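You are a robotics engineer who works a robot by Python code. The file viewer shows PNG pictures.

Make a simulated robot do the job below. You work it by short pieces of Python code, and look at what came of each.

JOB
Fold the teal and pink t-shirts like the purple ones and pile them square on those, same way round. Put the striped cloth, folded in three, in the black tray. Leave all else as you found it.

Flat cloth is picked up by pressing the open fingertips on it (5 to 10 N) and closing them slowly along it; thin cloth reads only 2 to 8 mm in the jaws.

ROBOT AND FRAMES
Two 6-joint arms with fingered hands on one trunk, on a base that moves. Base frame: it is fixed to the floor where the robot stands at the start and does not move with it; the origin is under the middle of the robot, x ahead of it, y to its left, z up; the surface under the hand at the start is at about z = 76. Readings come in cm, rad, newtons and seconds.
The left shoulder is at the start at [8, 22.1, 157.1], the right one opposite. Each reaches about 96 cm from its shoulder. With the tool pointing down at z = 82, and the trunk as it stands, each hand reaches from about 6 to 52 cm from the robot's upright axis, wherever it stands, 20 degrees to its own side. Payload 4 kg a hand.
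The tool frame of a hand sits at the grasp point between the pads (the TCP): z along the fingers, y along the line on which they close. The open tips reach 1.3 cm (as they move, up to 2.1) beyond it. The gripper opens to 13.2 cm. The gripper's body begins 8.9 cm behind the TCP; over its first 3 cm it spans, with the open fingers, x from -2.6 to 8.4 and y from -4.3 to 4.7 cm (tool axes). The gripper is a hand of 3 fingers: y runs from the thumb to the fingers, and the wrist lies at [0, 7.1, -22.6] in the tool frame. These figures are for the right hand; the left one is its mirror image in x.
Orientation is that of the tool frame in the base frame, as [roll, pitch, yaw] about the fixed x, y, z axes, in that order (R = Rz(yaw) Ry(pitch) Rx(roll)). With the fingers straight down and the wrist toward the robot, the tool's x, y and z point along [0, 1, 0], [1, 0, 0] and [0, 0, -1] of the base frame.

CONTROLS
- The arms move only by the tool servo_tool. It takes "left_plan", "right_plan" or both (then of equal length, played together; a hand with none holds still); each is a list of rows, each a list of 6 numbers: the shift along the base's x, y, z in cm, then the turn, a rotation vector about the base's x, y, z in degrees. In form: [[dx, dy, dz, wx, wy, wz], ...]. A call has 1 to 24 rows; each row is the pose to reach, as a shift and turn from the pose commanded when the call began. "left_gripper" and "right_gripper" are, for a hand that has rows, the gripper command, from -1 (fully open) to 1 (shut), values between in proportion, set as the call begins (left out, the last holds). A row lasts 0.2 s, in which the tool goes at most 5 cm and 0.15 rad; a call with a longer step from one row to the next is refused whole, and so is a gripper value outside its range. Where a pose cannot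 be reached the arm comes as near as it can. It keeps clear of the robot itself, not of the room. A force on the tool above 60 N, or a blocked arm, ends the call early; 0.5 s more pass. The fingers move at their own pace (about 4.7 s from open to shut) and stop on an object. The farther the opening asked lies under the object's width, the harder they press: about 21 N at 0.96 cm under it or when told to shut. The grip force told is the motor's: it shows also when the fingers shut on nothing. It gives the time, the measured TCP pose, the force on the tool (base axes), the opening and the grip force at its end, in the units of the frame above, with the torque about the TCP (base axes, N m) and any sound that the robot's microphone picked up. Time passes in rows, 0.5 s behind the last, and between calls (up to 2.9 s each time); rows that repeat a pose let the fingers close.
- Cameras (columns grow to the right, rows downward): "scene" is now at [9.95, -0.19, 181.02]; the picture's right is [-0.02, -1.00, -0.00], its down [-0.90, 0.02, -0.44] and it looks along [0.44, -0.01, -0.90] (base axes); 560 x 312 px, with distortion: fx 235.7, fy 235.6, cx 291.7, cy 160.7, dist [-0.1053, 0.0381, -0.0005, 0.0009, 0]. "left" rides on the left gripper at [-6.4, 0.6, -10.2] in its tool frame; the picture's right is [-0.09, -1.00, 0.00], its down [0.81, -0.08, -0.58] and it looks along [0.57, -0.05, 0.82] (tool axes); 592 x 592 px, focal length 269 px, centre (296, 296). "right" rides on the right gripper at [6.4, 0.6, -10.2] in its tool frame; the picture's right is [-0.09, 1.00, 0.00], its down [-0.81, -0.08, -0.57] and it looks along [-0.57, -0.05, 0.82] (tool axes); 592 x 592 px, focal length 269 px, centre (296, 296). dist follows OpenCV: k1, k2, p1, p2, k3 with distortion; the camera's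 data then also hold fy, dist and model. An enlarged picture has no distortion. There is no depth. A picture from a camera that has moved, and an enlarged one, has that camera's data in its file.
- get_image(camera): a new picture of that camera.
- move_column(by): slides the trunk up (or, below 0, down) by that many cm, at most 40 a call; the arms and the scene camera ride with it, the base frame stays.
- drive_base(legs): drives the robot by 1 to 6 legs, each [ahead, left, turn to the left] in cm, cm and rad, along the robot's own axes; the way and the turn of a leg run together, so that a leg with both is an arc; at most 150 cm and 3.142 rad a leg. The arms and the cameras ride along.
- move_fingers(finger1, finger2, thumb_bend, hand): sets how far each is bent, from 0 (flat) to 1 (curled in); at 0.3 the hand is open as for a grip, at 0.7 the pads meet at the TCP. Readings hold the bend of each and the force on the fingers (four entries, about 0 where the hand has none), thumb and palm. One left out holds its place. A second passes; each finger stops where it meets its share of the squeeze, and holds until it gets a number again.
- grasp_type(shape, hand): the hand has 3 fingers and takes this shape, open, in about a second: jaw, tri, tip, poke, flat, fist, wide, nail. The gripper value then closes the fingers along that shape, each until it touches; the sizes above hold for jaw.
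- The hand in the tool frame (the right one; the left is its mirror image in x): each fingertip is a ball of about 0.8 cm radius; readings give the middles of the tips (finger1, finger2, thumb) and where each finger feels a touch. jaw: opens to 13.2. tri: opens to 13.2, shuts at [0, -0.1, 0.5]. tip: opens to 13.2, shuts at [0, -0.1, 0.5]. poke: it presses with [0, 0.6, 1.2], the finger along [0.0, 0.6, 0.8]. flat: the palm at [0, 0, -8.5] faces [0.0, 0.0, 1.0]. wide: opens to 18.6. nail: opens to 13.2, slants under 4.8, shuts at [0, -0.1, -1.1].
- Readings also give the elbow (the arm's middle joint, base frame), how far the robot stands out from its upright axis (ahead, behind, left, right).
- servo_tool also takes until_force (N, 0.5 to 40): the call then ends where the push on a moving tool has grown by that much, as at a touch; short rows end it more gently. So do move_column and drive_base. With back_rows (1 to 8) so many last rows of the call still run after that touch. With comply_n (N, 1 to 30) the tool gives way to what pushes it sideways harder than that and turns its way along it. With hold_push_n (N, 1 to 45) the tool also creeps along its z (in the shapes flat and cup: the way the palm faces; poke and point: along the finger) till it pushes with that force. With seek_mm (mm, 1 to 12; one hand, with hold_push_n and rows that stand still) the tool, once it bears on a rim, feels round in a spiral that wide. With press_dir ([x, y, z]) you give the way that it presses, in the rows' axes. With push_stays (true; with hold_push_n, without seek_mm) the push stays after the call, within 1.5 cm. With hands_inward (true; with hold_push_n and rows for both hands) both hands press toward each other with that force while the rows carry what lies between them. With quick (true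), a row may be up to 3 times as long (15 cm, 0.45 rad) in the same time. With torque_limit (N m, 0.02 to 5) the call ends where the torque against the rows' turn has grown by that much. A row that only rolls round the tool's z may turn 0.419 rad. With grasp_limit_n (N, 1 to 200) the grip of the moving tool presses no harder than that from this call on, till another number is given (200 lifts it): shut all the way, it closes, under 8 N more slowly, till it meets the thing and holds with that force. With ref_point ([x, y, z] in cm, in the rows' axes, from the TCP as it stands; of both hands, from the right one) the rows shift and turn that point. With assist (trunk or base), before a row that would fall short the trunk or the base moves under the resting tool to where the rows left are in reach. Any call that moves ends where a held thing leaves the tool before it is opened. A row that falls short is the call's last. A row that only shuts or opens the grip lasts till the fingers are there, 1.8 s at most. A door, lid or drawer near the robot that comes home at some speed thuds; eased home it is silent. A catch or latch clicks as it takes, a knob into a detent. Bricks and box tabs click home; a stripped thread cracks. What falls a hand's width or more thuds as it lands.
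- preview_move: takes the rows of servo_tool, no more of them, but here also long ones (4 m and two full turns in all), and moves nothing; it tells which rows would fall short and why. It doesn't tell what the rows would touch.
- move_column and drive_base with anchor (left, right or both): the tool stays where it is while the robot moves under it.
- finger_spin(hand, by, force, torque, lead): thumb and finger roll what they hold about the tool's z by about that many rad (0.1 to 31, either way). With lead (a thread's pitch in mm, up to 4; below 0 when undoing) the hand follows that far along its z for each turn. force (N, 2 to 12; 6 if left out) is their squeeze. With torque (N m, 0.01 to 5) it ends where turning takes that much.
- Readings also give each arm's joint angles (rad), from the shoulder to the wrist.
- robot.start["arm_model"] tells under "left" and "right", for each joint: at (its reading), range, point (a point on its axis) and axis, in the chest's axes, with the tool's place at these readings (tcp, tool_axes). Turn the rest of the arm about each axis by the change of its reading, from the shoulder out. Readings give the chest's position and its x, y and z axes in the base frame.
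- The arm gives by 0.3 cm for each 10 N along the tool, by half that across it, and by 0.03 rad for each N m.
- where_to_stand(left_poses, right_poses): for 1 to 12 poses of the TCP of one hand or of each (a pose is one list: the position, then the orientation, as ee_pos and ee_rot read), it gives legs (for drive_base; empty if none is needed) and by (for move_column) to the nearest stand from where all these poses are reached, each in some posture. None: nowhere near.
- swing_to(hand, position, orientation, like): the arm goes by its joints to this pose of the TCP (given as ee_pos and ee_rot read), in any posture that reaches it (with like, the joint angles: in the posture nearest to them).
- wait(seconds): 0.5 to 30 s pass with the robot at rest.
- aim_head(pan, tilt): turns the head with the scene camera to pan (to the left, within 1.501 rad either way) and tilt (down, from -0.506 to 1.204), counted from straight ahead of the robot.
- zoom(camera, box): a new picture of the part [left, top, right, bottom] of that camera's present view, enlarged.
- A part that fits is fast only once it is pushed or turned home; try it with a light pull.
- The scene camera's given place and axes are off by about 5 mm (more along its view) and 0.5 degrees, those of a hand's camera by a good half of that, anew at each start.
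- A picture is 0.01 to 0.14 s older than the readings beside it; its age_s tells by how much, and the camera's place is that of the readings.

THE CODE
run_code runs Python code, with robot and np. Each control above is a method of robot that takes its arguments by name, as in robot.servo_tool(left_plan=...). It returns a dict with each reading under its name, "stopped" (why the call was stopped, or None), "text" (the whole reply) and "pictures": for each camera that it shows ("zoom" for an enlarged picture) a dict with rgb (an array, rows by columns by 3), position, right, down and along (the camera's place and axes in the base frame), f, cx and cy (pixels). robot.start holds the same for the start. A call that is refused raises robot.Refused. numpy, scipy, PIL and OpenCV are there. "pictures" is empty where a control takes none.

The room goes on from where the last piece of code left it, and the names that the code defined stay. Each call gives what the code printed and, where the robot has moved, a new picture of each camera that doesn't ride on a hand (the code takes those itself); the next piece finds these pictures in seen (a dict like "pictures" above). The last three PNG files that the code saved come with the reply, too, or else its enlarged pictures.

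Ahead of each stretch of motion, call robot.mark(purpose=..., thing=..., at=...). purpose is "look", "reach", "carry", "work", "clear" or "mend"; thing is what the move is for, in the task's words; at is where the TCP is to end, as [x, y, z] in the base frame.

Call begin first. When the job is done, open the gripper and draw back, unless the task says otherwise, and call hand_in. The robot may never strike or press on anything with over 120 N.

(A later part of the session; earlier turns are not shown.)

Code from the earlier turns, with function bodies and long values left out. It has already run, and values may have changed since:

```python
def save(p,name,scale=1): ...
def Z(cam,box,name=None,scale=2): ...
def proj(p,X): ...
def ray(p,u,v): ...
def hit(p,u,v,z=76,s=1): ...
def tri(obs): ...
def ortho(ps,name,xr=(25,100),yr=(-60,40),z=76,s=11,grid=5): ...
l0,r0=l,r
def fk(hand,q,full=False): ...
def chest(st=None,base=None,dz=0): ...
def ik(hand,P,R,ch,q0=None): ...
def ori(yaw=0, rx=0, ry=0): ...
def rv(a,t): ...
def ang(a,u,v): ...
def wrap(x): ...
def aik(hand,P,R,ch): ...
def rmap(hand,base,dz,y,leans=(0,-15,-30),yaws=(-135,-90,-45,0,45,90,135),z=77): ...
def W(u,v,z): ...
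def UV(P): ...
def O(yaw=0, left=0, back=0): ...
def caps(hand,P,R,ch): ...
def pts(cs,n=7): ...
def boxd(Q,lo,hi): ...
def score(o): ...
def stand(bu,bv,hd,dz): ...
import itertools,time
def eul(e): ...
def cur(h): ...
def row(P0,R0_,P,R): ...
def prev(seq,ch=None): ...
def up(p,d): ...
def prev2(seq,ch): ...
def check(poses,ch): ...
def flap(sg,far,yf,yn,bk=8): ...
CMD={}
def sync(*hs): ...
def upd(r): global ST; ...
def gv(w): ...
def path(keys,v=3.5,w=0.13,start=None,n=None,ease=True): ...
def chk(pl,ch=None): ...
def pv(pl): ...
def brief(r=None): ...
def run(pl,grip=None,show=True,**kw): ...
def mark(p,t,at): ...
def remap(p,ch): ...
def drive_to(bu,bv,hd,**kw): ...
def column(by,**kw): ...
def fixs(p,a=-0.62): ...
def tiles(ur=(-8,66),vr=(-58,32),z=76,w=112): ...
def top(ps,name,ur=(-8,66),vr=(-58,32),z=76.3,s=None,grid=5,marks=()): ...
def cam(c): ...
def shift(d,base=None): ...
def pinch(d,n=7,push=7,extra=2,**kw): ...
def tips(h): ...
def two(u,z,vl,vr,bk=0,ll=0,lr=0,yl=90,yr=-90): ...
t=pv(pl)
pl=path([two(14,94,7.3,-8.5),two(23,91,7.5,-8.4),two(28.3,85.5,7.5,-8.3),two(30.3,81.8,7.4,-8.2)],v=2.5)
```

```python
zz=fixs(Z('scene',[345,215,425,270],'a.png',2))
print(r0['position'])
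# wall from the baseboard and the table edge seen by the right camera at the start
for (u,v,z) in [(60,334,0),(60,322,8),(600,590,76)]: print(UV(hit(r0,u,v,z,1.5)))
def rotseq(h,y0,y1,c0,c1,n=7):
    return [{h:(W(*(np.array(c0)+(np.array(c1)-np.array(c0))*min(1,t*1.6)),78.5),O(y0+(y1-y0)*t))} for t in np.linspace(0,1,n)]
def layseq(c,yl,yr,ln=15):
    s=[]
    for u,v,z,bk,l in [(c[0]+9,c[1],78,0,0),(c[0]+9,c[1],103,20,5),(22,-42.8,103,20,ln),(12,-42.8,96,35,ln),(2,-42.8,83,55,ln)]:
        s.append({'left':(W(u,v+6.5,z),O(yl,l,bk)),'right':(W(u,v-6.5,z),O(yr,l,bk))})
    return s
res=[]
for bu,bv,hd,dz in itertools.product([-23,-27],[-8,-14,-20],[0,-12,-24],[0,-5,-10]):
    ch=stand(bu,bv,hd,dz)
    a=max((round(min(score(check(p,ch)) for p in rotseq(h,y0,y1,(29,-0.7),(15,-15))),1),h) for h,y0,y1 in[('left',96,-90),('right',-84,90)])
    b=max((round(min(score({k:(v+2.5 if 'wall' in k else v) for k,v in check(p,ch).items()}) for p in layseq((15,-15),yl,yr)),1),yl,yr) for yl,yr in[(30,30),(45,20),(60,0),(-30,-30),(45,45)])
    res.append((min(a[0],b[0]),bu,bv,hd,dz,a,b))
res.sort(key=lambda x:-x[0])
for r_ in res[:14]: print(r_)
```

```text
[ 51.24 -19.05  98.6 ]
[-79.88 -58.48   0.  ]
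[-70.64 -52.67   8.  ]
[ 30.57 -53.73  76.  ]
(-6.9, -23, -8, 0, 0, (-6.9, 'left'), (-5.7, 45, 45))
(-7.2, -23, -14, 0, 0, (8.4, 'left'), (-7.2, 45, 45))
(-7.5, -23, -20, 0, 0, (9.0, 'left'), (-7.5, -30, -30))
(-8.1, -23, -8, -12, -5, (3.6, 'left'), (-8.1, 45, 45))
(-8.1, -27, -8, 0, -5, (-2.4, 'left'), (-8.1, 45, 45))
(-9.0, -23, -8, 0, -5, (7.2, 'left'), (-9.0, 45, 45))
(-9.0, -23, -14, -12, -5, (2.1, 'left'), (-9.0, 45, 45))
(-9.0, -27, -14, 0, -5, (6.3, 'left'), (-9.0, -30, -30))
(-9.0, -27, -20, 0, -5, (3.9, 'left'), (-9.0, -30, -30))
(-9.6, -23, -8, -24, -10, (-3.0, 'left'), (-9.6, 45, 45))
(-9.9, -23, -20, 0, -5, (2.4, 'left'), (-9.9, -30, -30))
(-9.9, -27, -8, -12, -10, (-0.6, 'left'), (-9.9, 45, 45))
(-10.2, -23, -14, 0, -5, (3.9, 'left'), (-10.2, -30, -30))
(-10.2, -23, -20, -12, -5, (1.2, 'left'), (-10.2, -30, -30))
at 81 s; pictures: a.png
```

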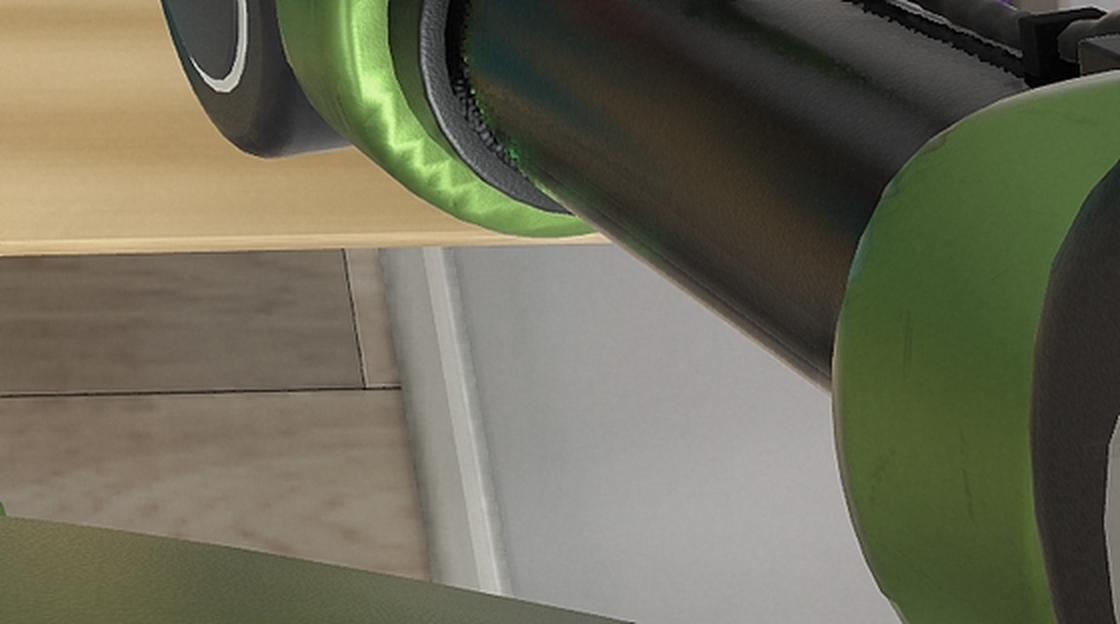

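```python
for (u,v,z) in [(383,250,0),(430,575,0),(443,250,10),(502,590,10),(443,250,12)]: print(UV(hit(zz,u,v,z,2)))
ch=stand(-25,-14,-5,-3)
for yl,yr in[(30,30),(60,0),(90,90),(-30,-30)]:
    print(yl,yr)
    for p in layseq((15,-15),yl,yr): print('   ',{k:v for k,v in check(p,ch).items() if (k[1:] in('j','i')) or (v<4)})
```

```text
[  6.72 -53.1    0.  ]
[-12.53 -52.73   0.  ]
[  5.34 -53.62  10.  ]
[-13.57 -53.62  10.  ]
[  5.08 -52.94  12.  ]
30 30
    {'lj': 0.45, 'li': 3, 'rj': -0.32, 'ri': 3, 'arms': 1.3}
    {'lj': -0.06, 'li': 5, 'rj': -0.3, 'ri': 5, 'arms': 1.1}
    {'lj': 0.37, 'li': 5, 'rj': -0.1, 'ri': 5, 'rwall': 2.2, 'arms': 0.8}
    {'lj': 0.75, 'li': 5, 'rj': 0.36, 'ri': 5, 'rwall': 2.2, 'arms': 0.8}
    {'lj': 0.5, 'li': 0, 'lbody': 2.2, 'rj': 0.54, 'ri': 1, 'rwall': 2.2, 'rbody': 3.1, 'arms': 0.8}
60 0
    {'lj': 0.62, 'li': 5, 'rj': -0.3, 'ri': 3, 'arms': 0.3}
    {'lj': 0.24, 'li': 5, 'rj': -0.26, 'ri': 5, 'arms': 0.1}
    {'lj': 0.7, 'li': 5, 'rj': -0.23, 'ri': 5, 'rwall': 2.2, 'arms': -0.1}
    {'lj': 0.91, 'li': 3, 'rj': 0.27, 'ri': 5, 'rwall': 2.2, 'arms': -0.1}
    {'lj': 0.2, 'li': 6, 'lbody': 2.0, 'rj': 0.55, 'ri': 1, 'rwall': 2.2, 'rbody': -1.7999999999999998, 'arms': -0.1}
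90 90
    {'lj': 0.89, 'li': 5, 'rj': -0.03, 'ri': 3, 'arms': 0.4}
    {'lj': 0.55, 'li': 3, 'rj': 0.06, 'ri': 5, 'arms': -0.3}
    {'lj': 0.92, 'li': 3, 'rj': 0.48, 'ri': 5, 'rwall': 2.2, 'arms': -1.6}
    {'lj': 0.78, 'li': 6, 'rj': 0.6, 'ri': 3, 'rwall': 2.2, 'arms': -1.6}
    {'lj': 0.42, 'li': 0, 'lbody': 1.3, 'rj': 0.57, 'ri': 1, 'rwall': 2.2, 'arms': -1.6}
-30 -30
    {'lj': -0.09, 'li': 3, 'rj': -0.17, 'ri': 3, 'arms': 1.3}
    {'lj': -0.28, 'li': 5, 'rj': -0.07, 'ri': 5, 'arms': 1.4}
    {'lj': -0.04, 'li': 5, 'rj': -0.21, 'ri': 5, 'rwall': 1.5, 'arms': 1.4}
    {'lj': 0.23, 'li': 5, 'rj': 0.28, 'ri': 5, 'rwall': 1.5, 'arms': 1.4}
    {'lj': 0.44, 'li': 0, 'lbody': 1.6, 'rj': 0.6, 'ri': 1, 'rwall': 1.5, 'rbody': -4.0, 'arms': -0.1}
at 81 s; pictures: none, as the robot has not moved
```

```python
WALLV=-53.8
def layseq(c,yl,yr,ln=15,hw=6.6,b1=35):
    s=[]
    for u,v,z,bk,l in [(c[0]+8.5,c[1],78,0,0),(c[0]+7,c[1],90,b1*.6,4),(c[0]+7,c[1],103,b1,8),(22,-42.8,102,b1,ln),(12,-42.8,96,b1+8,ln),(2,-42.8,83,50,ln)]:
        s.append({'left':(W(u,v+hw,z),O(yl,l,bk)),'right':(W(u,v-hw,z),O(yr,l,bk))})
    return s
def sc2(o): return score({k:(v+3 if ('wall' in k or k=='arms') else v) for k,v in o.items()})
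res=[]
for bu,bv,hd,dz in itertools.product([-24,-28],[-8,-14,-20],[0,-12,-24],[-3,-8]):
    ch=stand(bu,bv,hd,dz)
    b=max((round(min(sc2(check(p,ch)) for p in layseq((13,-15),yl,yr)),1),yl,yr) for yl,yr in[(30,30),(45,45),(-30,-30),(50,-30),(45,10)])
    res.append((b[0],bu,bv,hd,dz,b))
res.sort(key=lambda x:-x[0])
for r_ in res[:10]: print(r_)
for st in [(-25,0,0,-5),(-25,0,0,-8),(-24,-8,0,-5),(-24,-14,0,-5),(-24,-14,0,-8)]:
    ch=stand(*st)
    for h,y0,y1 in[('left',96,-90),('right',-84,90)]:
        print(st,h,[(o[h[0]+'j'],o[h[0]+'i']) for o in [check(p,ch) for p in rotseq(h,y0,y1,(29,-0.7),(13,-15))]])
```

```text
(-1.2, -24, -20, -12, -8, (-1.2, 50, -30))
(-1.2, -28, -8, -12, -8, (-1.2, 50, -30))
(-1.5, -24, -8, -24, -8, (-1.5, 50, -30))
(-1.5, -28, -20, 0, -8, (-1.5, 50, -30))
(-1.8, -24, -8, -12, -3, (-1.8, 50, -30))
(-1.8, -24, -8, -12, -8, (-1.8, 50, -30))
(-1.8, -24, -14, -12, -8, (-1.8, 50, -30))
(-1.8, -28, -14, -12, -8, (-1.8, 50, -30))
(-2.4, -28, -8, 0, -3, (-2.4, 50, -30))
(-2.6, -28, -8, 0, -8, (-2.6, 50, -30))
(-25, 0, 0, -5) left [(0.62, 3), (0.51, 3), (-0.02, 3), (-0.15, 3), (-0.26, 3), (-0.29, 3), (-0.2, 3)]
(-25, 0, 0, -5) right [(0.53, 3), (0.56, 5), (0.27, 5), (0.09, 5), (0.07, 5), (0.18, 5), (0.4, 5)]
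(-25, 0, 0, -8) left [(0.84, 3), (0.69, 5), (0.49, 5), (0.38, 5), (-0.06, 3), (-0.09, 3), (0.27, 3)]
(-25, 0, 0, -8) right [(0.78, 3), (0.45, 5), (0.16, 5), (-0.02, 5), (-0.03, 5), (0.1, 5), (0.32, 5)]
(-24, -8, 0, -5) left [(0.83, 3), (0.64, 5), (0.43, 5), (0.29, 5), (0.22, 5), (0.22, 5), (0.29, 5)]
(-24, -8, 0, -5) right [(-0.03, 3), (0.53, 3), (0.37, 5), (0.15, 5), (0.06, 5), (0.13, 5), (0.29, 5)]
(-24, -14, 0, -5) left [(0.82, 5), (0.54, 5), (0.34, 5), (0.19, 5), (0.12, 5), (0.14, 5), (0.26, 5)]
(-24, -14, 0, -5) right [(-0.23, 3), (-0.08, 3), (0.48, 3), (0.23, 5), (0.1, 5), (0.13, 5), (0.26, 5)]
(-24, -14, 0, -8) left [(0.73, 5), (0.45, 5), (0.24, 5), (0.08, 5), (0.0, 5), (0.03, 5), (0.16, 5)]
(-24, -14, 0, -8) right [(-0.03, 3), (0.55, 3), (0.36, 5), (0.11, 5), (-0.02, 5), (0.03, 5), (0.17, 5)]
at 81 s; pictures: none, as the robot has not moved
```

```python
for st in [(-26,-12,-8,-5)]:
  ch=stand(*st)
  for yl,yr,b1 in[(50,-30,45),(30,30,50),(45,-45,45),(45,10,50)]:
    print(st,yl,yr)
    for p in layseq((11,-17),yl,yr,b1=b1): print('   ',{k:v for k,v in check(p,ch).items() if (k[1:] in('j','i')) or (v<4)})
```

```text
(-26, -12, -8, -5) 50 -30
    {'lj': 0.49, 'li': 5, 'rj': 0.35, 'ri': 5, 'arms': 0.2}
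    {'lj': 0.6, 'li': 5, 'rj': 0.3, 'ri': 5, 'arms': 0.2}
    {'lj': 0.35, 'li': 3, 'rj': 0.31, 'ri': 5, 'arms': 0.4}
    {'lj': 0.89, 'li': 5, 'rj': 0.23, 'ri': 5, 'rwall': 1.2, 'arms': 1.0}
    {'lj': 0.82, 'li': 0, 'rj': 0.52, 'ri': 3, 'rwall': 1.2, 'arms': 1.0}
    {'lj': 0.58, 'li': 0, 'lbody': 3.2, 'rj': 0.64, 'ri': 1, 'rwall': 1.2, 'rbody': -1.0, 'arms': 1.0}
(-26, -12, -8, -5) 30 30
    {'lj': 0.35, 'li': 5, 'rj': 0.31, 'ri': 5, 'arms': 1.5}
    {'lj': 0.47, 'li': 5, 'rj': 0.13, 'ri': 5, 'arms': 1.3}
    {'lj': 0.35, 'li': 3, 'rj': 0.07, 'ri': 5, 'arms': 1.2}
    {'lj': 0.72, 'li': 5, 'rj': 0.42, 'ri': 5, 'rwall': 1.9, 'arms': 0.9}
    {'lj': 0.78, 'li': 0, 'rj': 0.54, 'ri': 3, 'rwall': 1.9, 'arms': 0.9}
    {'lj': 0.59, 'li': 0, 'lbody': 3.3, 'rj': 0.58, 'ri': 1, 'rwall': 1.9, 'arms': 0.9}
(-26, -12, -8, -5) 45 -45
    {'lj': 0.45, 'li': 5, 'rj': 0.41, 'ri': 5, 'arms': 0.6}
    {'lj': 0.55, 'li': 5, 'rj': 0.43, 'ri': 5, 'arms': 0.7}
    {'lj': 0.35, 'li': 3, 'rj': 0.41, 'ri': 3, 'arms': 0.8}
    {'lj': 0.83, 'li': 5, 'rj': 0.29, 'ri': 5, 'rwall': -0.2, 'arms': 1.3}
    {'lj': 0.83, 'li': 0, 'rj': 0.54, 'ri': 3, 'rwall': -0.2, 'rbody': 3.5, 'arms': 1.3}
    {'lj': 0.58, 'li': 0, 'lbody': 3.2, 'rj': 0.66, 'ri': 1, 'rwall': -0.2, 'rbody': -1.6, 'arms': 1.3}
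(-26, -12, -8, -5) 45 10
    {'lj': 0.45, 'li': 5, 'rj': 0.31, 'ri': 5, 'arms': 0.5}
    {'lj': 0.61, 'li': 5, 'rj': 0.15, 'ri': 5, 'arms': 0.3}
    {'lj': 0.35, 'li': 3, 'rj': 0.13, 'ri': 5, 'arms': 0.2}
    {'lj': 0.9, 'li': 3, 'rj': 0.35, 'ri': 5, 'rwall': 1.9, 'arms': 0.1}
    {'lj': 0.79, 'li': 0, 'rj': 0.52, 'ri': 3, 'rwall': 1.9, 'arms': 0.1}
    {'lj': 0.58, 'li': 0, 'lbody': 3.2, 'rj': 0.6, 'ri': 1, 'rwall': 1.9, 'rbody': 2.1, 'arms': 0.1}
at 81 s; pictures: none, as the robot has not moved
```

```python
sync(); ch2=stand(-26,-12,-8,-5)
print([(o['lj'],o['li']) for o in [check(p,ch2) for p in rotseq('left',96,-90,(28,-0.8),(11.5,-13))]])
pre={'left':(W(27,-1,93),O(96)),'right':(W(14,-35,95),O(0,8,45))}
tg=remap(pre,ch2); print({h:UV(v[0]) for h,v in tg.items()})
pl=path([{'left':(W(31,9,86),O(94)),'right':(W(28,-12,87),O(-70,2,12))},tg],v=3.5); print(chk(pl)); t=pv(pl); print(t)
print(check(pre,ch2))
```

```text
[(0.81, 5), (0.53, 5), (0.31, 5), (0.16, 5), (0.08, 5), (0.1, 5), (0.23, 5)]
{'left': array([26.14, 18.48, 85.01]), 'right': array([ 18.  , -17.  ,  87.01])}
(15, {'lshelf': (4.4, 0), 'rj': (0.18, 7, 5)})
every row is in reach
{'lj': 0.45, 'li': 5, 'lwall': 28.8, 'lshelf': 7.7, 'ltab': 23.7, 'lbody': 13.5, 'rj': 0.39, 'ri': 5, 'rwall': 11.5, 'rshelf': 32.9, 'rtab': 23.0, 'rbody': 9.6, 'arms': 26.1}
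at 81 s; pictures: scene
```

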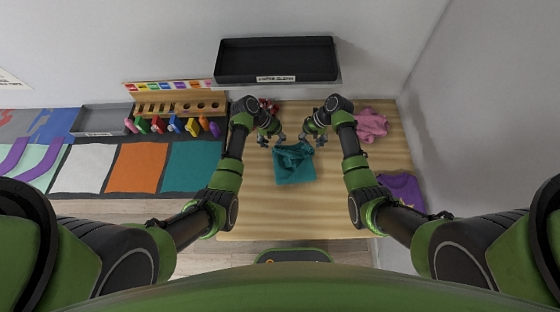

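```python
mark('reach','teal t-shirt',W(27.6,-0.8,79))
tg['left']=(W(27.6,-0.8,86),O(96))
pl=path([{'left':(W(31.5,7,86.5),O(92)),'right':(W(28,-14,87),O(-70,2,12))},tg],v=3.5); print(chk(pl)); t=pv(pl); print(t)
if 'every row' in t:
    run(pl,grip={'left':10.9,'right':3.2})
    column(8,anchor='left'); drive_to(-26,-12,-8,anchor='left'); brief()
    top(cam('left'),'a.png',(12,44),(-16,16),z=78.5,grid=2,s=28,marks=tips('left'))
    top(tiles((-5,44),(-56,20),w=140),'c.png',(-5,44),(-56,20),z=77)
```

```text
(15, {'lshelf': (4.3, 0), 'rj': (0.17, 6, 5)})
every row is in reach
t=84.4 stop=None
 l uvz=[27.6  -0.77 86.03] F=[0.2, 0.3, -0.4] w=10.98 ff=0.1 fing=[0.0, 0.1, 0.0, 0.0, 0.0, 0.1]
 r uvz=[ 17.97 -17.03  87.08] F=[-0.6, 0.9, -2.2] w=3.04 ff=0.0 fing=[0.1, 0.0, 0.0, 0.1, 0.0, 0.0]
chest [13.12, 6.87, 152.03] None
base [-26.32 -11.42   0.  ] -8.0666490987575 None
t=89.5 stop=None
 l uvz=[27.65 -0.6  86.06] F=[-0.6, 0.2, -0.2] w=10.98 ff=0.0 fing=[0.1, 0.1, 0.1, 0.1, 0.1, 0.0]
 r uvz=[ 14.32 -34.84  95.1 ] F=[-0.8, 1.1, -2.1] w=3.04 ff=0.1 fing=[0.0, 0.1, 0.0, 0.1, 0.1, 0.1]
at 90 s; pictures: scene, a.png, c.png
```

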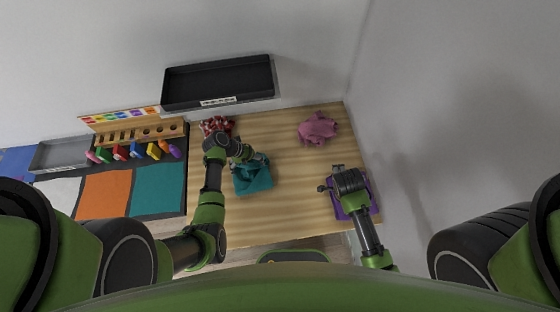

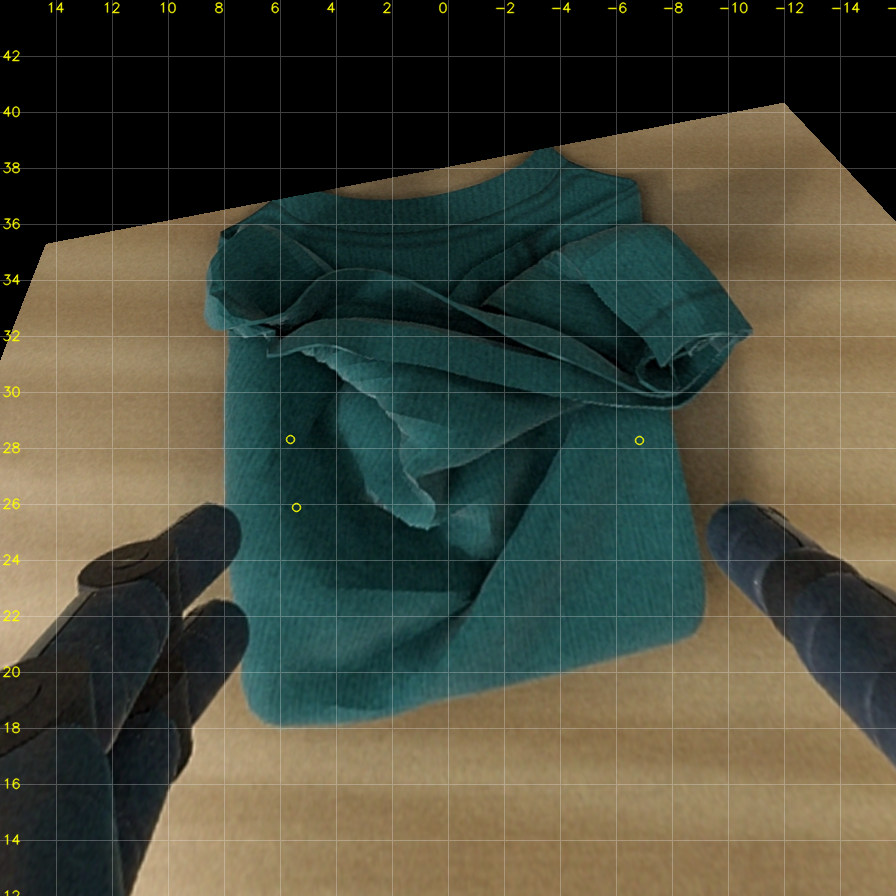

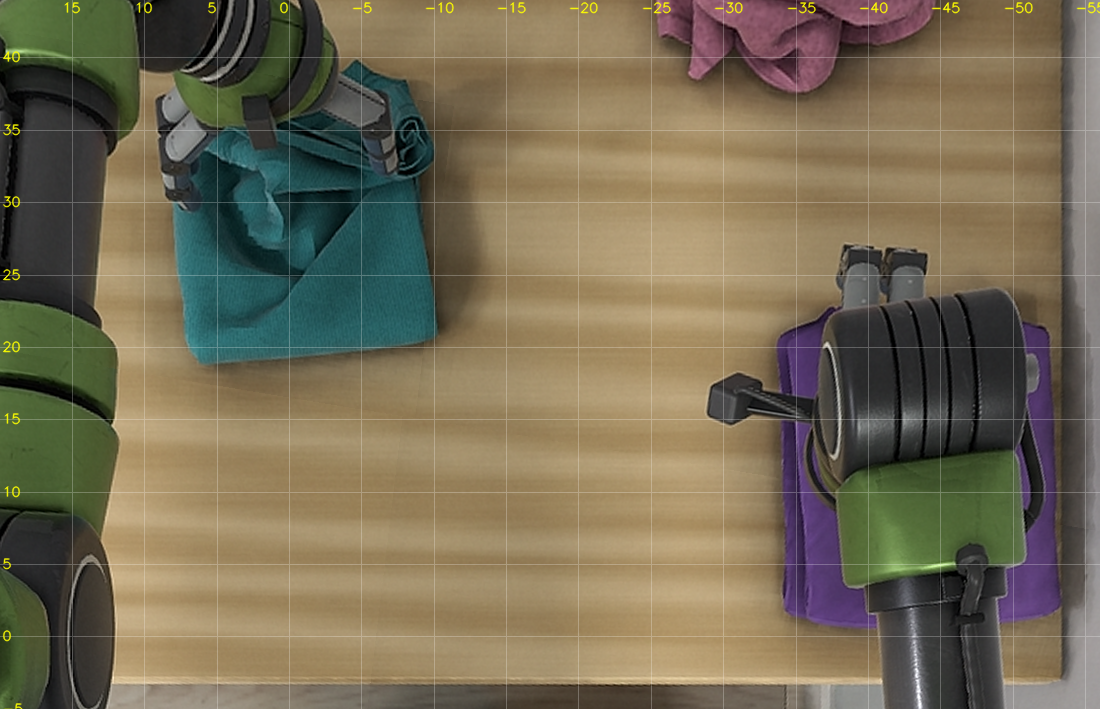

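```python
sync()
run(path([{'left':(W(27.8,-0.4,79.6),O(96))}],v=1.8),show=False)
r=run([{'left':CMD['left']}]*7,hold_push_n=4); print(r['left_ft_torque'])
z0=UV(CMD['left'][0])[2]
mark('work','teal t-shirt',W(11.5,-13,z0))
pl=path([{'left':(W(22,-4.5,z0),O(50))}],v=2,w=0.12); print(chk(pl),pv(pl))
r=run(pl,hold_push_n=4)
save(cam('left'),'a.png',1.3)
top(tiles((-5,44),(-30,20),w=140),'c.png',(-5,44),(-30,20),z=77)
```

```text
resync left 0.9
t=93.1 stop=None
 l uvz=[27.77 -0.39 78.7 ] F=[-0.9, 0.1, 1.0] w=10.98 ff=0.0 fing=[0.0, 0.0, 0.1, 0.0, 0.1, 0.0]
 r uvz=[ 14.31 -34.87  95.09] F=[-0.7, 1.0, -2.1] w=3.04 ff=0.0 fing=[0.0, 0.1, 0.0, 0.0, 0.0, 0.0]
[0.0, -0.14, -0.01]
(8, {}) every row is in reach
resync left 0.38
t=95.4 stop=None
 l uvz=[22.   -4.53 78.32] F=[1.1, 0.3, 1.8] w=10.75 ff=0.1 fing=[0.0, 0.1, 0.0, 0.0, 0.0, 0.0]
 r uvz=[ 14.3  -34.86  95.09] F=[-0.7, 1.1, -2.4] w=3.04 ff=0.0 fing=[0.0, 0.1, 0.1, 0.1, 0.0, 0.1]
at 96 s; pictures: scene, a.png, c.png
```

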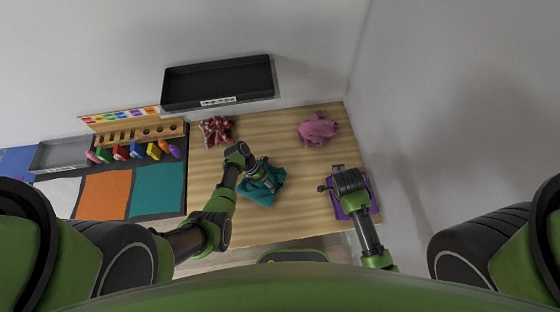

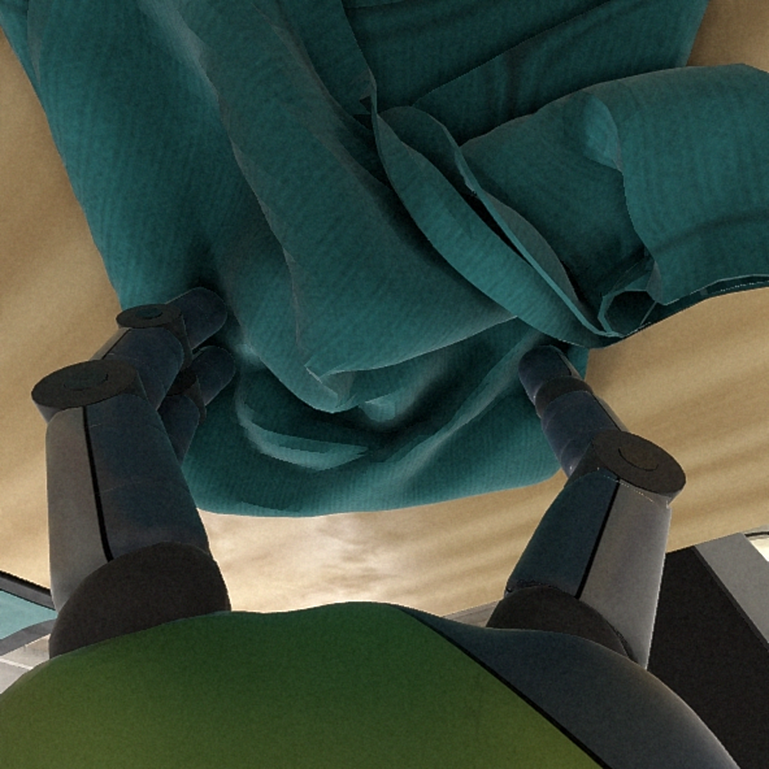

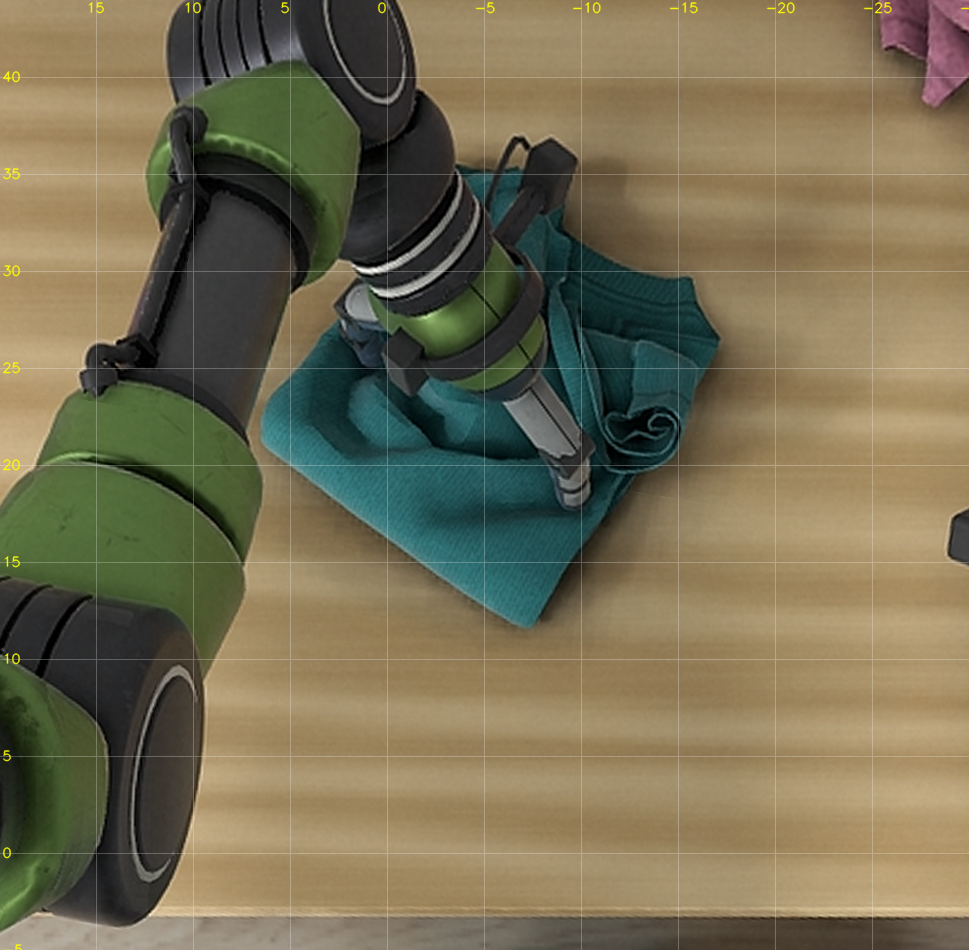

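```python
pl=path([{'left':(W(15,-10,78.3),O(-10))},{'left':(W(12.5,-13,78.3),O(-93))}],v=2,w=0.13); print(chk(pl)); t=pv(pl); print(t)
if 'every row' in t: r=run(pl)
save(cam('left'),'a.png',1.3)
top(tiles((-5,34),(-34,8),w=140),'c.png',(-5,34),(-34,8),z=77)
```

```text
(21, {'lj': (0.09, 11, 5), 'arms': (0.4, 20)})
every row is in reach
t=100.3 stop=None
 l uvz=[ 12.53 -13.08  78.34] F=[0.5, 0.6, 1.4] w=10.71 ff=0.1 fing=[0.0, 0.0, 0.0, 0.1, 0.0, 0.0]
 r uvz=[ 14.31 -34.91  95.08] F=[-0.7, 1.1, -2.3] w=3.04 ff=0.1 fing=[0.0, 0.1, 0.0, 0.0, 0.0, 0.0]
at 101 s; pictures: scene, a.png, c.png
```

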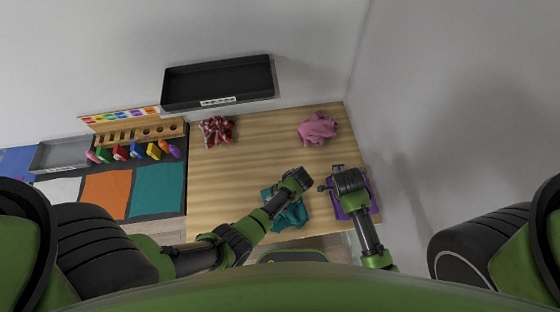

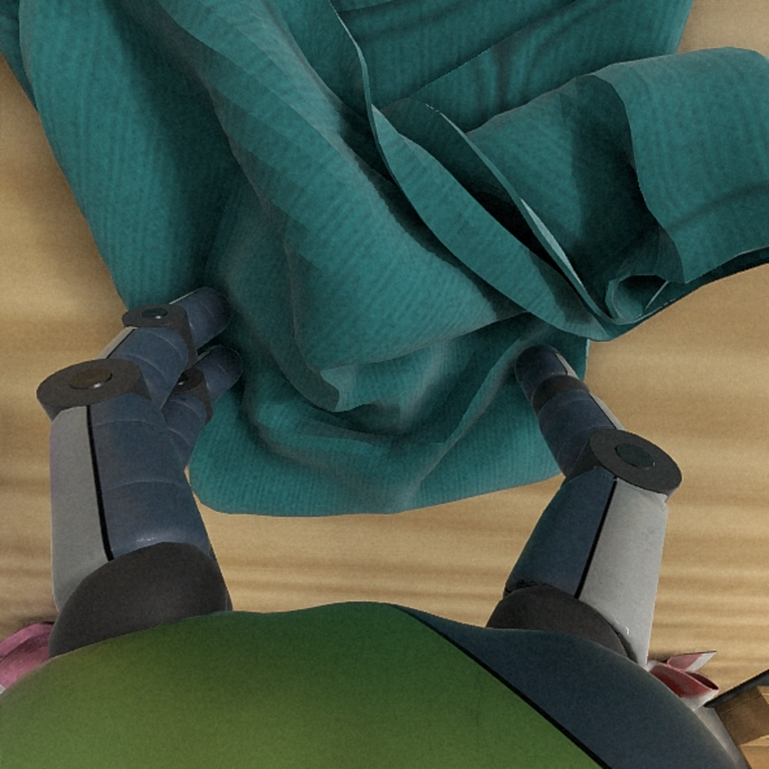

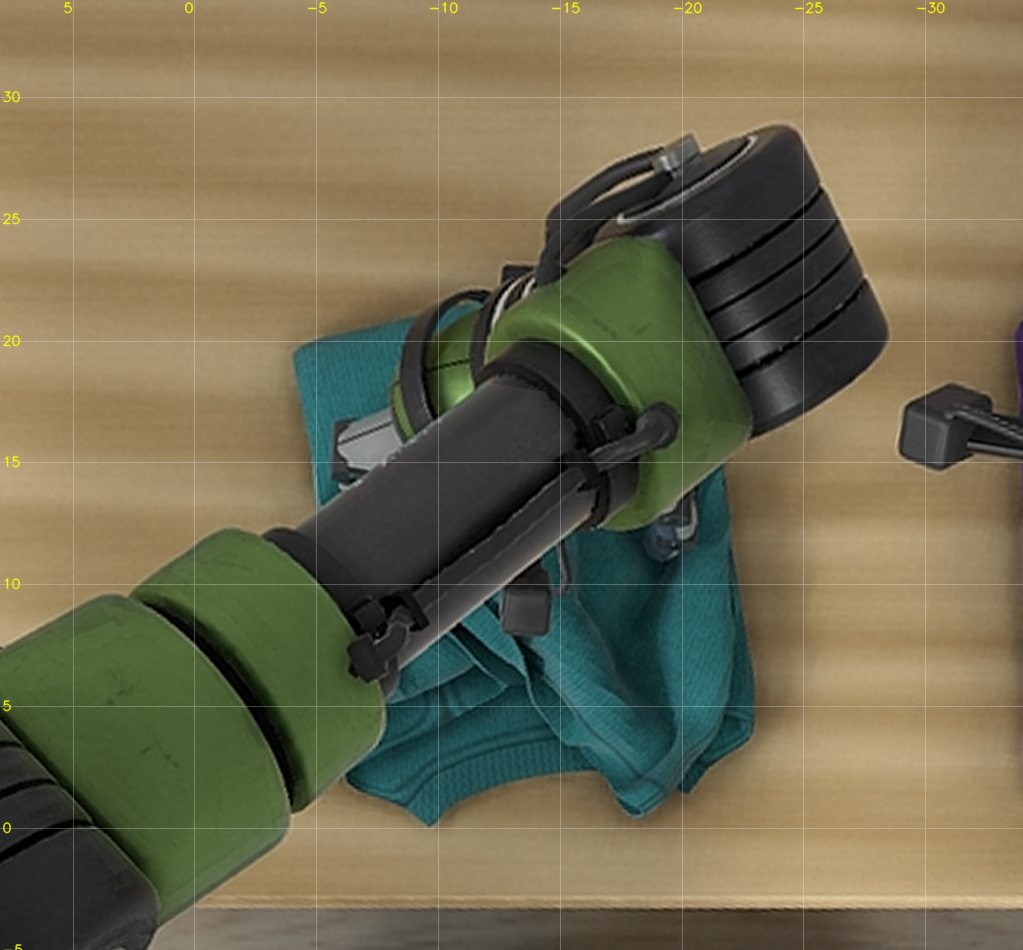

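```python
sync(); mark('reach','teal t-shirt',W(19,-6,84))
pl=path([{'left':(W(12.5,-13,83),O(-93))},{'left':(W(14,-9,88),O(-50,0,10))},{'left':(W(19,-2,87),O(30,0,8))}],v=2.5,w=0.145); print(chk(pl)); t=pv(pl); print(t)
if 'every row' in t:
    run(pl[:3],show=False); r=run(pl[3:],grip={'left':3.2})
save(cam('left'),'a.png',1.3); save(cam('right'),'b.png',1.3)
top(tiles((-5,30),(-30,4),w=100),'c.png',(-5,30),(-30,4),z=77)
```

```text
(18, {'lj': (-0.14, 9, 5), 'arms': (0.4, 0)})
left hand would fall short: row 5, 6, 7, 8, 9, 10, 11, 12, 13, 14, 15, 16, 17, 18 (row 5: joint 5 at its end (1 is at the shoulder); short by 1.1 cm and 0.105 rad; another posture of the arm reaches the last pose; with assist the robot looks for a place from which the rows are in reach)
at 101 s; pictures: scene, a.png, b.png, c.png
```

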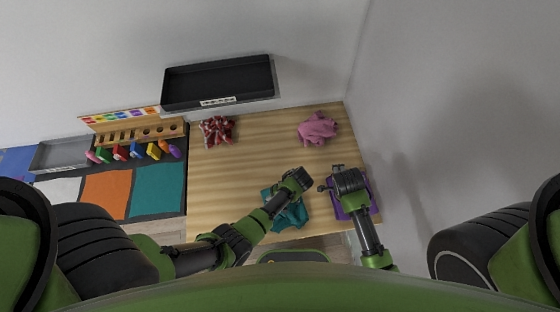

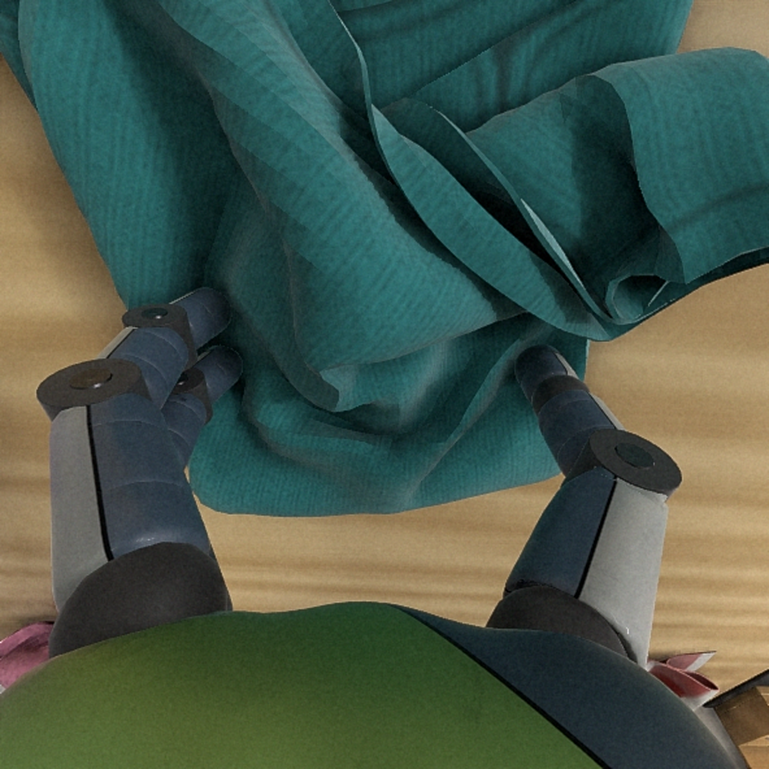

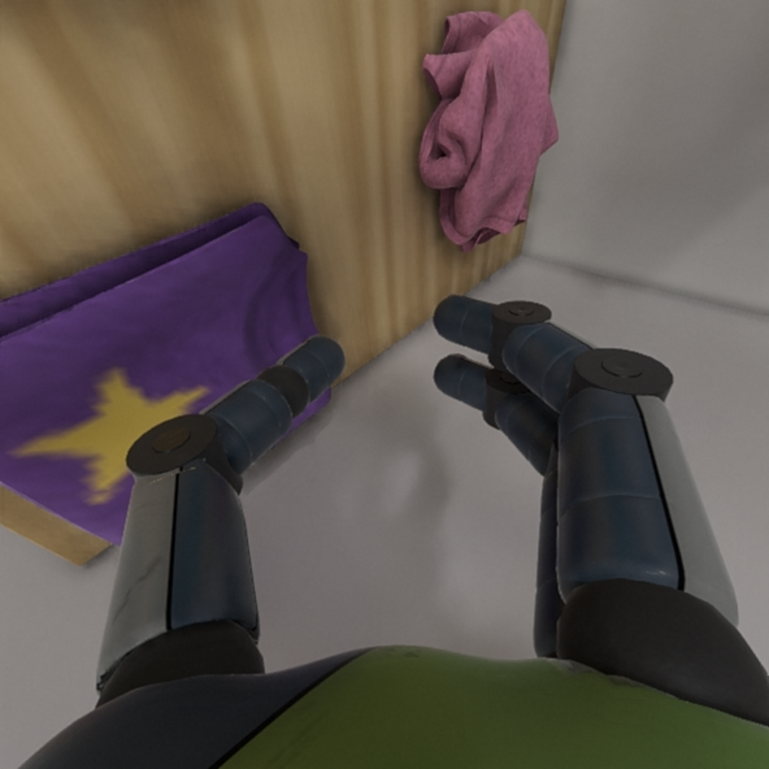

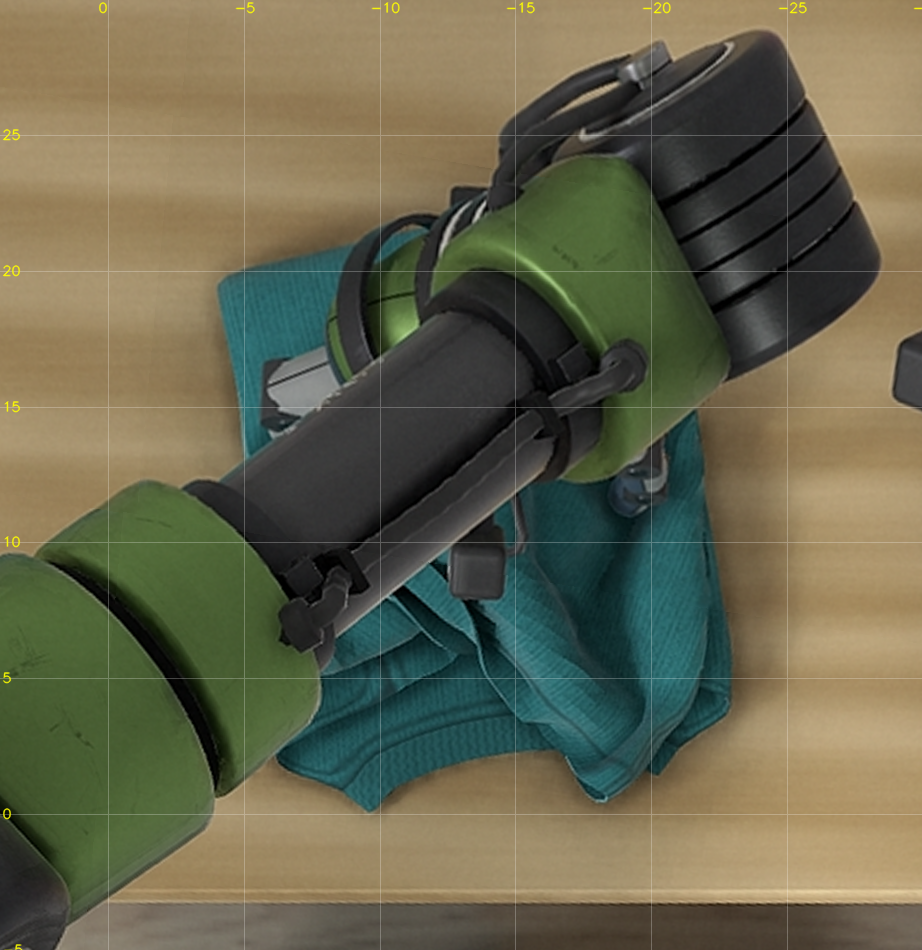

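```python
mark('work','teal t-shirt',W(4.5,-13,80))
pl=path([{'left':(W(12.9,-13,80.3),O(-93,3,2))},{'left':(W(12,-13.2,81.6),O(-93,6,4))},{'left':(W(7.5,-13.6,81.2),O(-93,6,4))},{'left':(W(4.5,-13.8,80.0),O(-93,4,2))}],v=1.5); print(chk(pl)); t=pv(pl); print(t)
if 'every row' in t: run(pl)
save(cam('left'),'a.png',1.3)
top(tiles((-5,30),(-30,4),w=100),'c.png',(-5,30),(-30,4),z=77)
```

```text
(9, {'lj': (0.17, 8, 5), 'arms': (0.8, 0)})
every row is in reach
t=103.8 stop=None
 l uvz=[  4.5  -13.77  79.94] F=[0.4, -0.4, 0.5] w=10.98 ff=0.1 fing=[0.0, 0.0, 0.0, 0.1, 0.1, 0.1]
 r uvz=[ 14.3  -34.9   95.09] F=[-1.0, 1.0, -2.5] w=3.04 ff=0.0 fing=[0.1, 0.1, 0.0, 0.0, 0.1, 0.0]
at 104 s; pictures: scene, a.png, c.png
```

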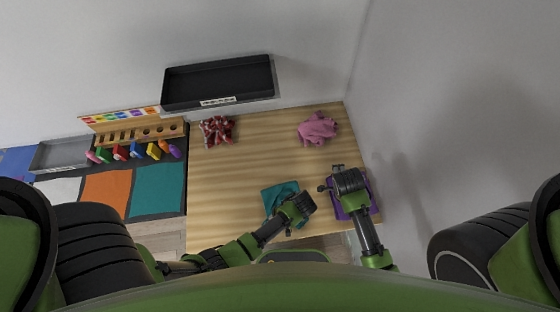

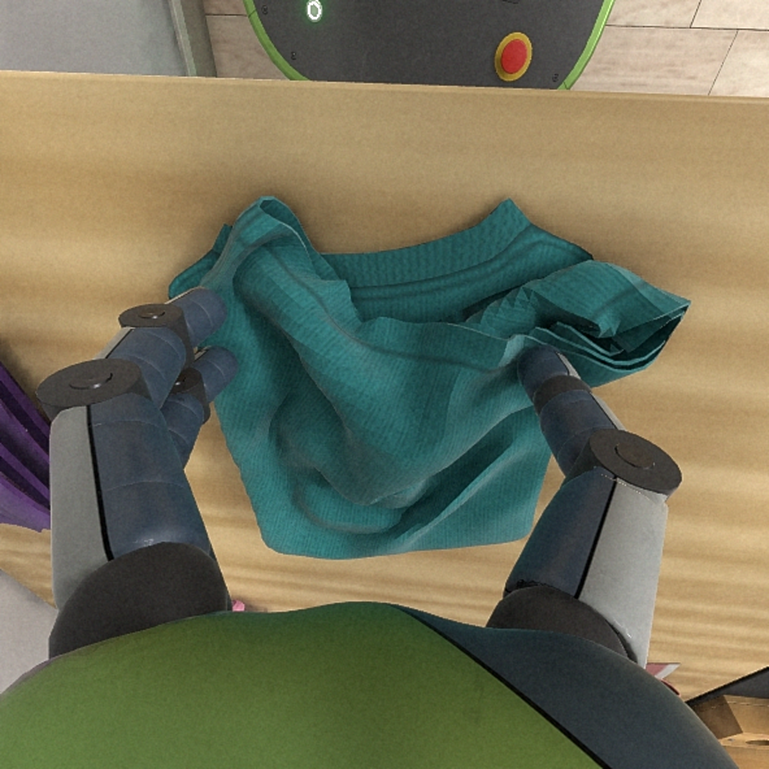

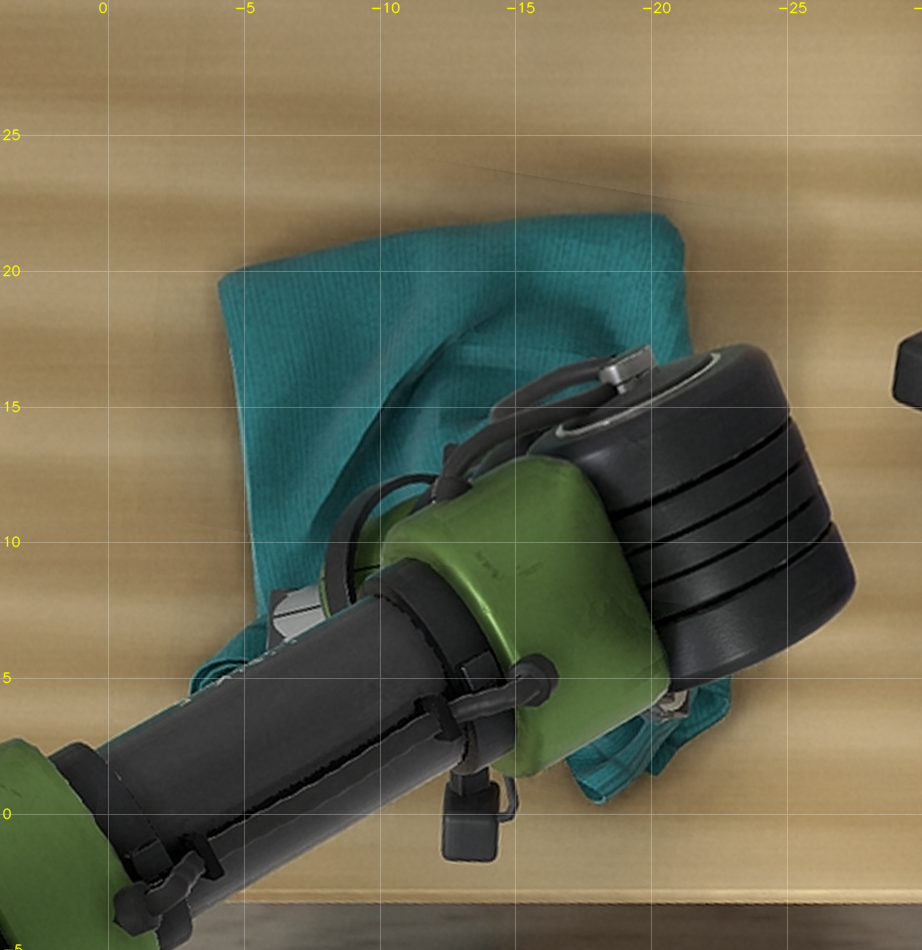

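```python
sync()
run(path([{'left':(W(2.2,-14.7,79.8),O(-93,6,2))}],n=4,ease=False),grip={'left':9.6},show=False)
mark('reach','teal t-shirt',W(19,-6,84))
pl=path([{'left':(W(2.4,-14.2,83),O(-93,12,8))},{'left':(W(8,-10,88),O(-55,22,18))},{'left':(W(19,-2,87),O(35,6,12))}],v=2.5,w=0.145); print(chk(pl)); t=pv(pl); print(t)
if 'every row' in t:
    run(pl[:3],show=False); r=run(pl[3:],grip={'left':3.2})
save(cam('left'),'a.png',1.3)
top(tiles((-5,30),(-30,4),w=100),'c.png',(-5,30),(-30,4),z=77)
```

```text
(18, {'lj': (0.09, 12, 5), 'arms': (4.1, 0)})
every row is in reach
t=109.8 stop=None
 l uvz=[18.97 -1.9  86.95] F=[-1.0, -0.6, 0.2] w=3.25 ff=0.0 fing=[0.0, 0.1, 0.1, 0.0, 0.0, 0.1]
 r uvz=[ 14.32 -34.87  95.09] F=[-0.7, 0.8, -2.1] w=3.04 ff=0.1 fing=[0.0, 0.0, 0.1, 0.0, 0.0, 0.0]
at 110 s; pictures: scene, a.png, c.png
```

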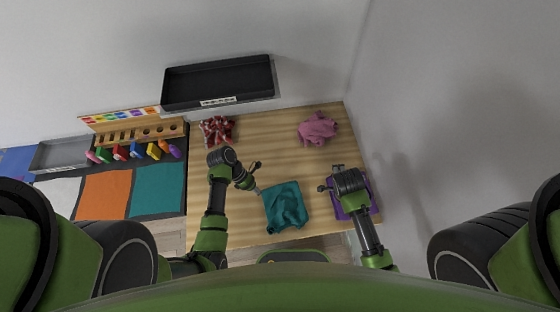

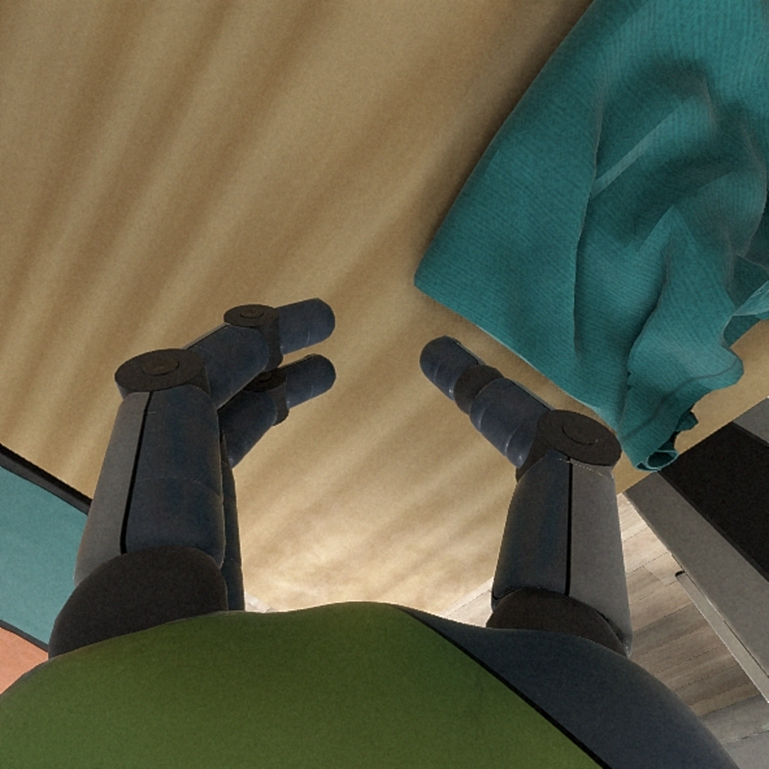

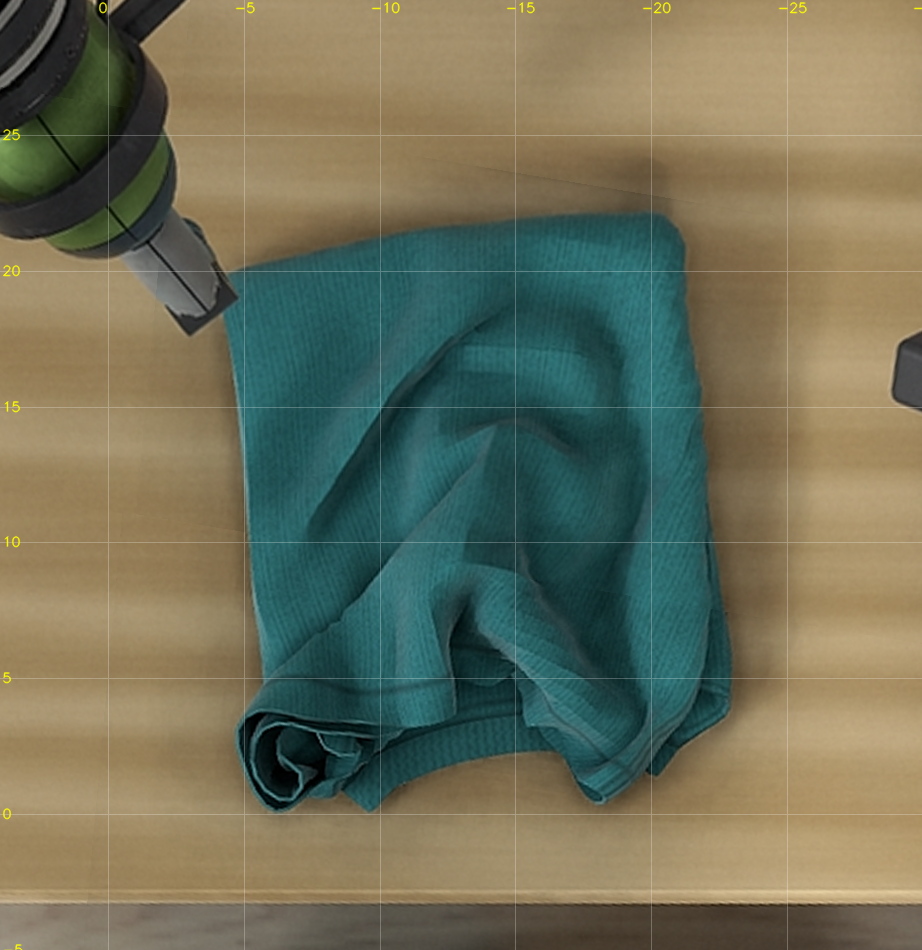

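```python
sync()
g={'left':(W(19.0,-6.0,80.6),O(35)),'right':(W(21.0,-18.8,80.6),O(35))}
ks=[{'left':(W(19,-4.5,85),O(35,2,8)),'right':(W(19.5,-23,87),O(25,2,18))},g]
pl=path(ks,v=3); print(chk(pl)); print(pv(pl))
def pair(u,v,z,bk,l,hw=6.5,yl=28,yr=28): return {'left':(W(u,v+hw,z),O(yl,l,bk)),'right':(W(u,v-hw,z),O(yr,l,bk))}
car=[up(g,-2.5),pair(17,-12.6,87,25,2),pair(13,-14,101,48,8),pair(19,-30,104,48,14),pair(22,-42.8,102,48,17),pair(13,-42.8,96.5,52,17),pair(2,-42.8,83,55,17)]
p2=path(car,start=g); print(chk(p2)); print(prev([ks[0],g]+car))
```

```text
(10, {'lj': (0.15, 0, 5), 'rj': (0.05, 6, 5), 'arms': (1.0, 9)})
every row is in reach
(27, {'lbody': (2.8, 26), 'rj': (-0.08, 0, 3), 'rwall': (2.0, 18), 'rbody': (3.8, 26), 'arms': (0.4, 18)})
right hand would fall short: row 3, 9 (row 3: the arm is stretched; short by 1.2 cm and 0.0 rad; the last pose is in reach with the trunk moved by 5.0 cm; with assist the robot looks for a place from which the rows are in reach)
left fingertips at the last pose, as now bent (base frame): [[38.0, -32.7, 84.9], [38.1, -30.6, 83.7], [34.7, -33.5, 81.2]]
right fingertips at the last pose, as now bent (base frame): [[36.6, -43.5, 83.6], [36.5, -45.5, 84.9], [33.3, -46.4, 81.1]]
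at 110 s; pictures: scene
```

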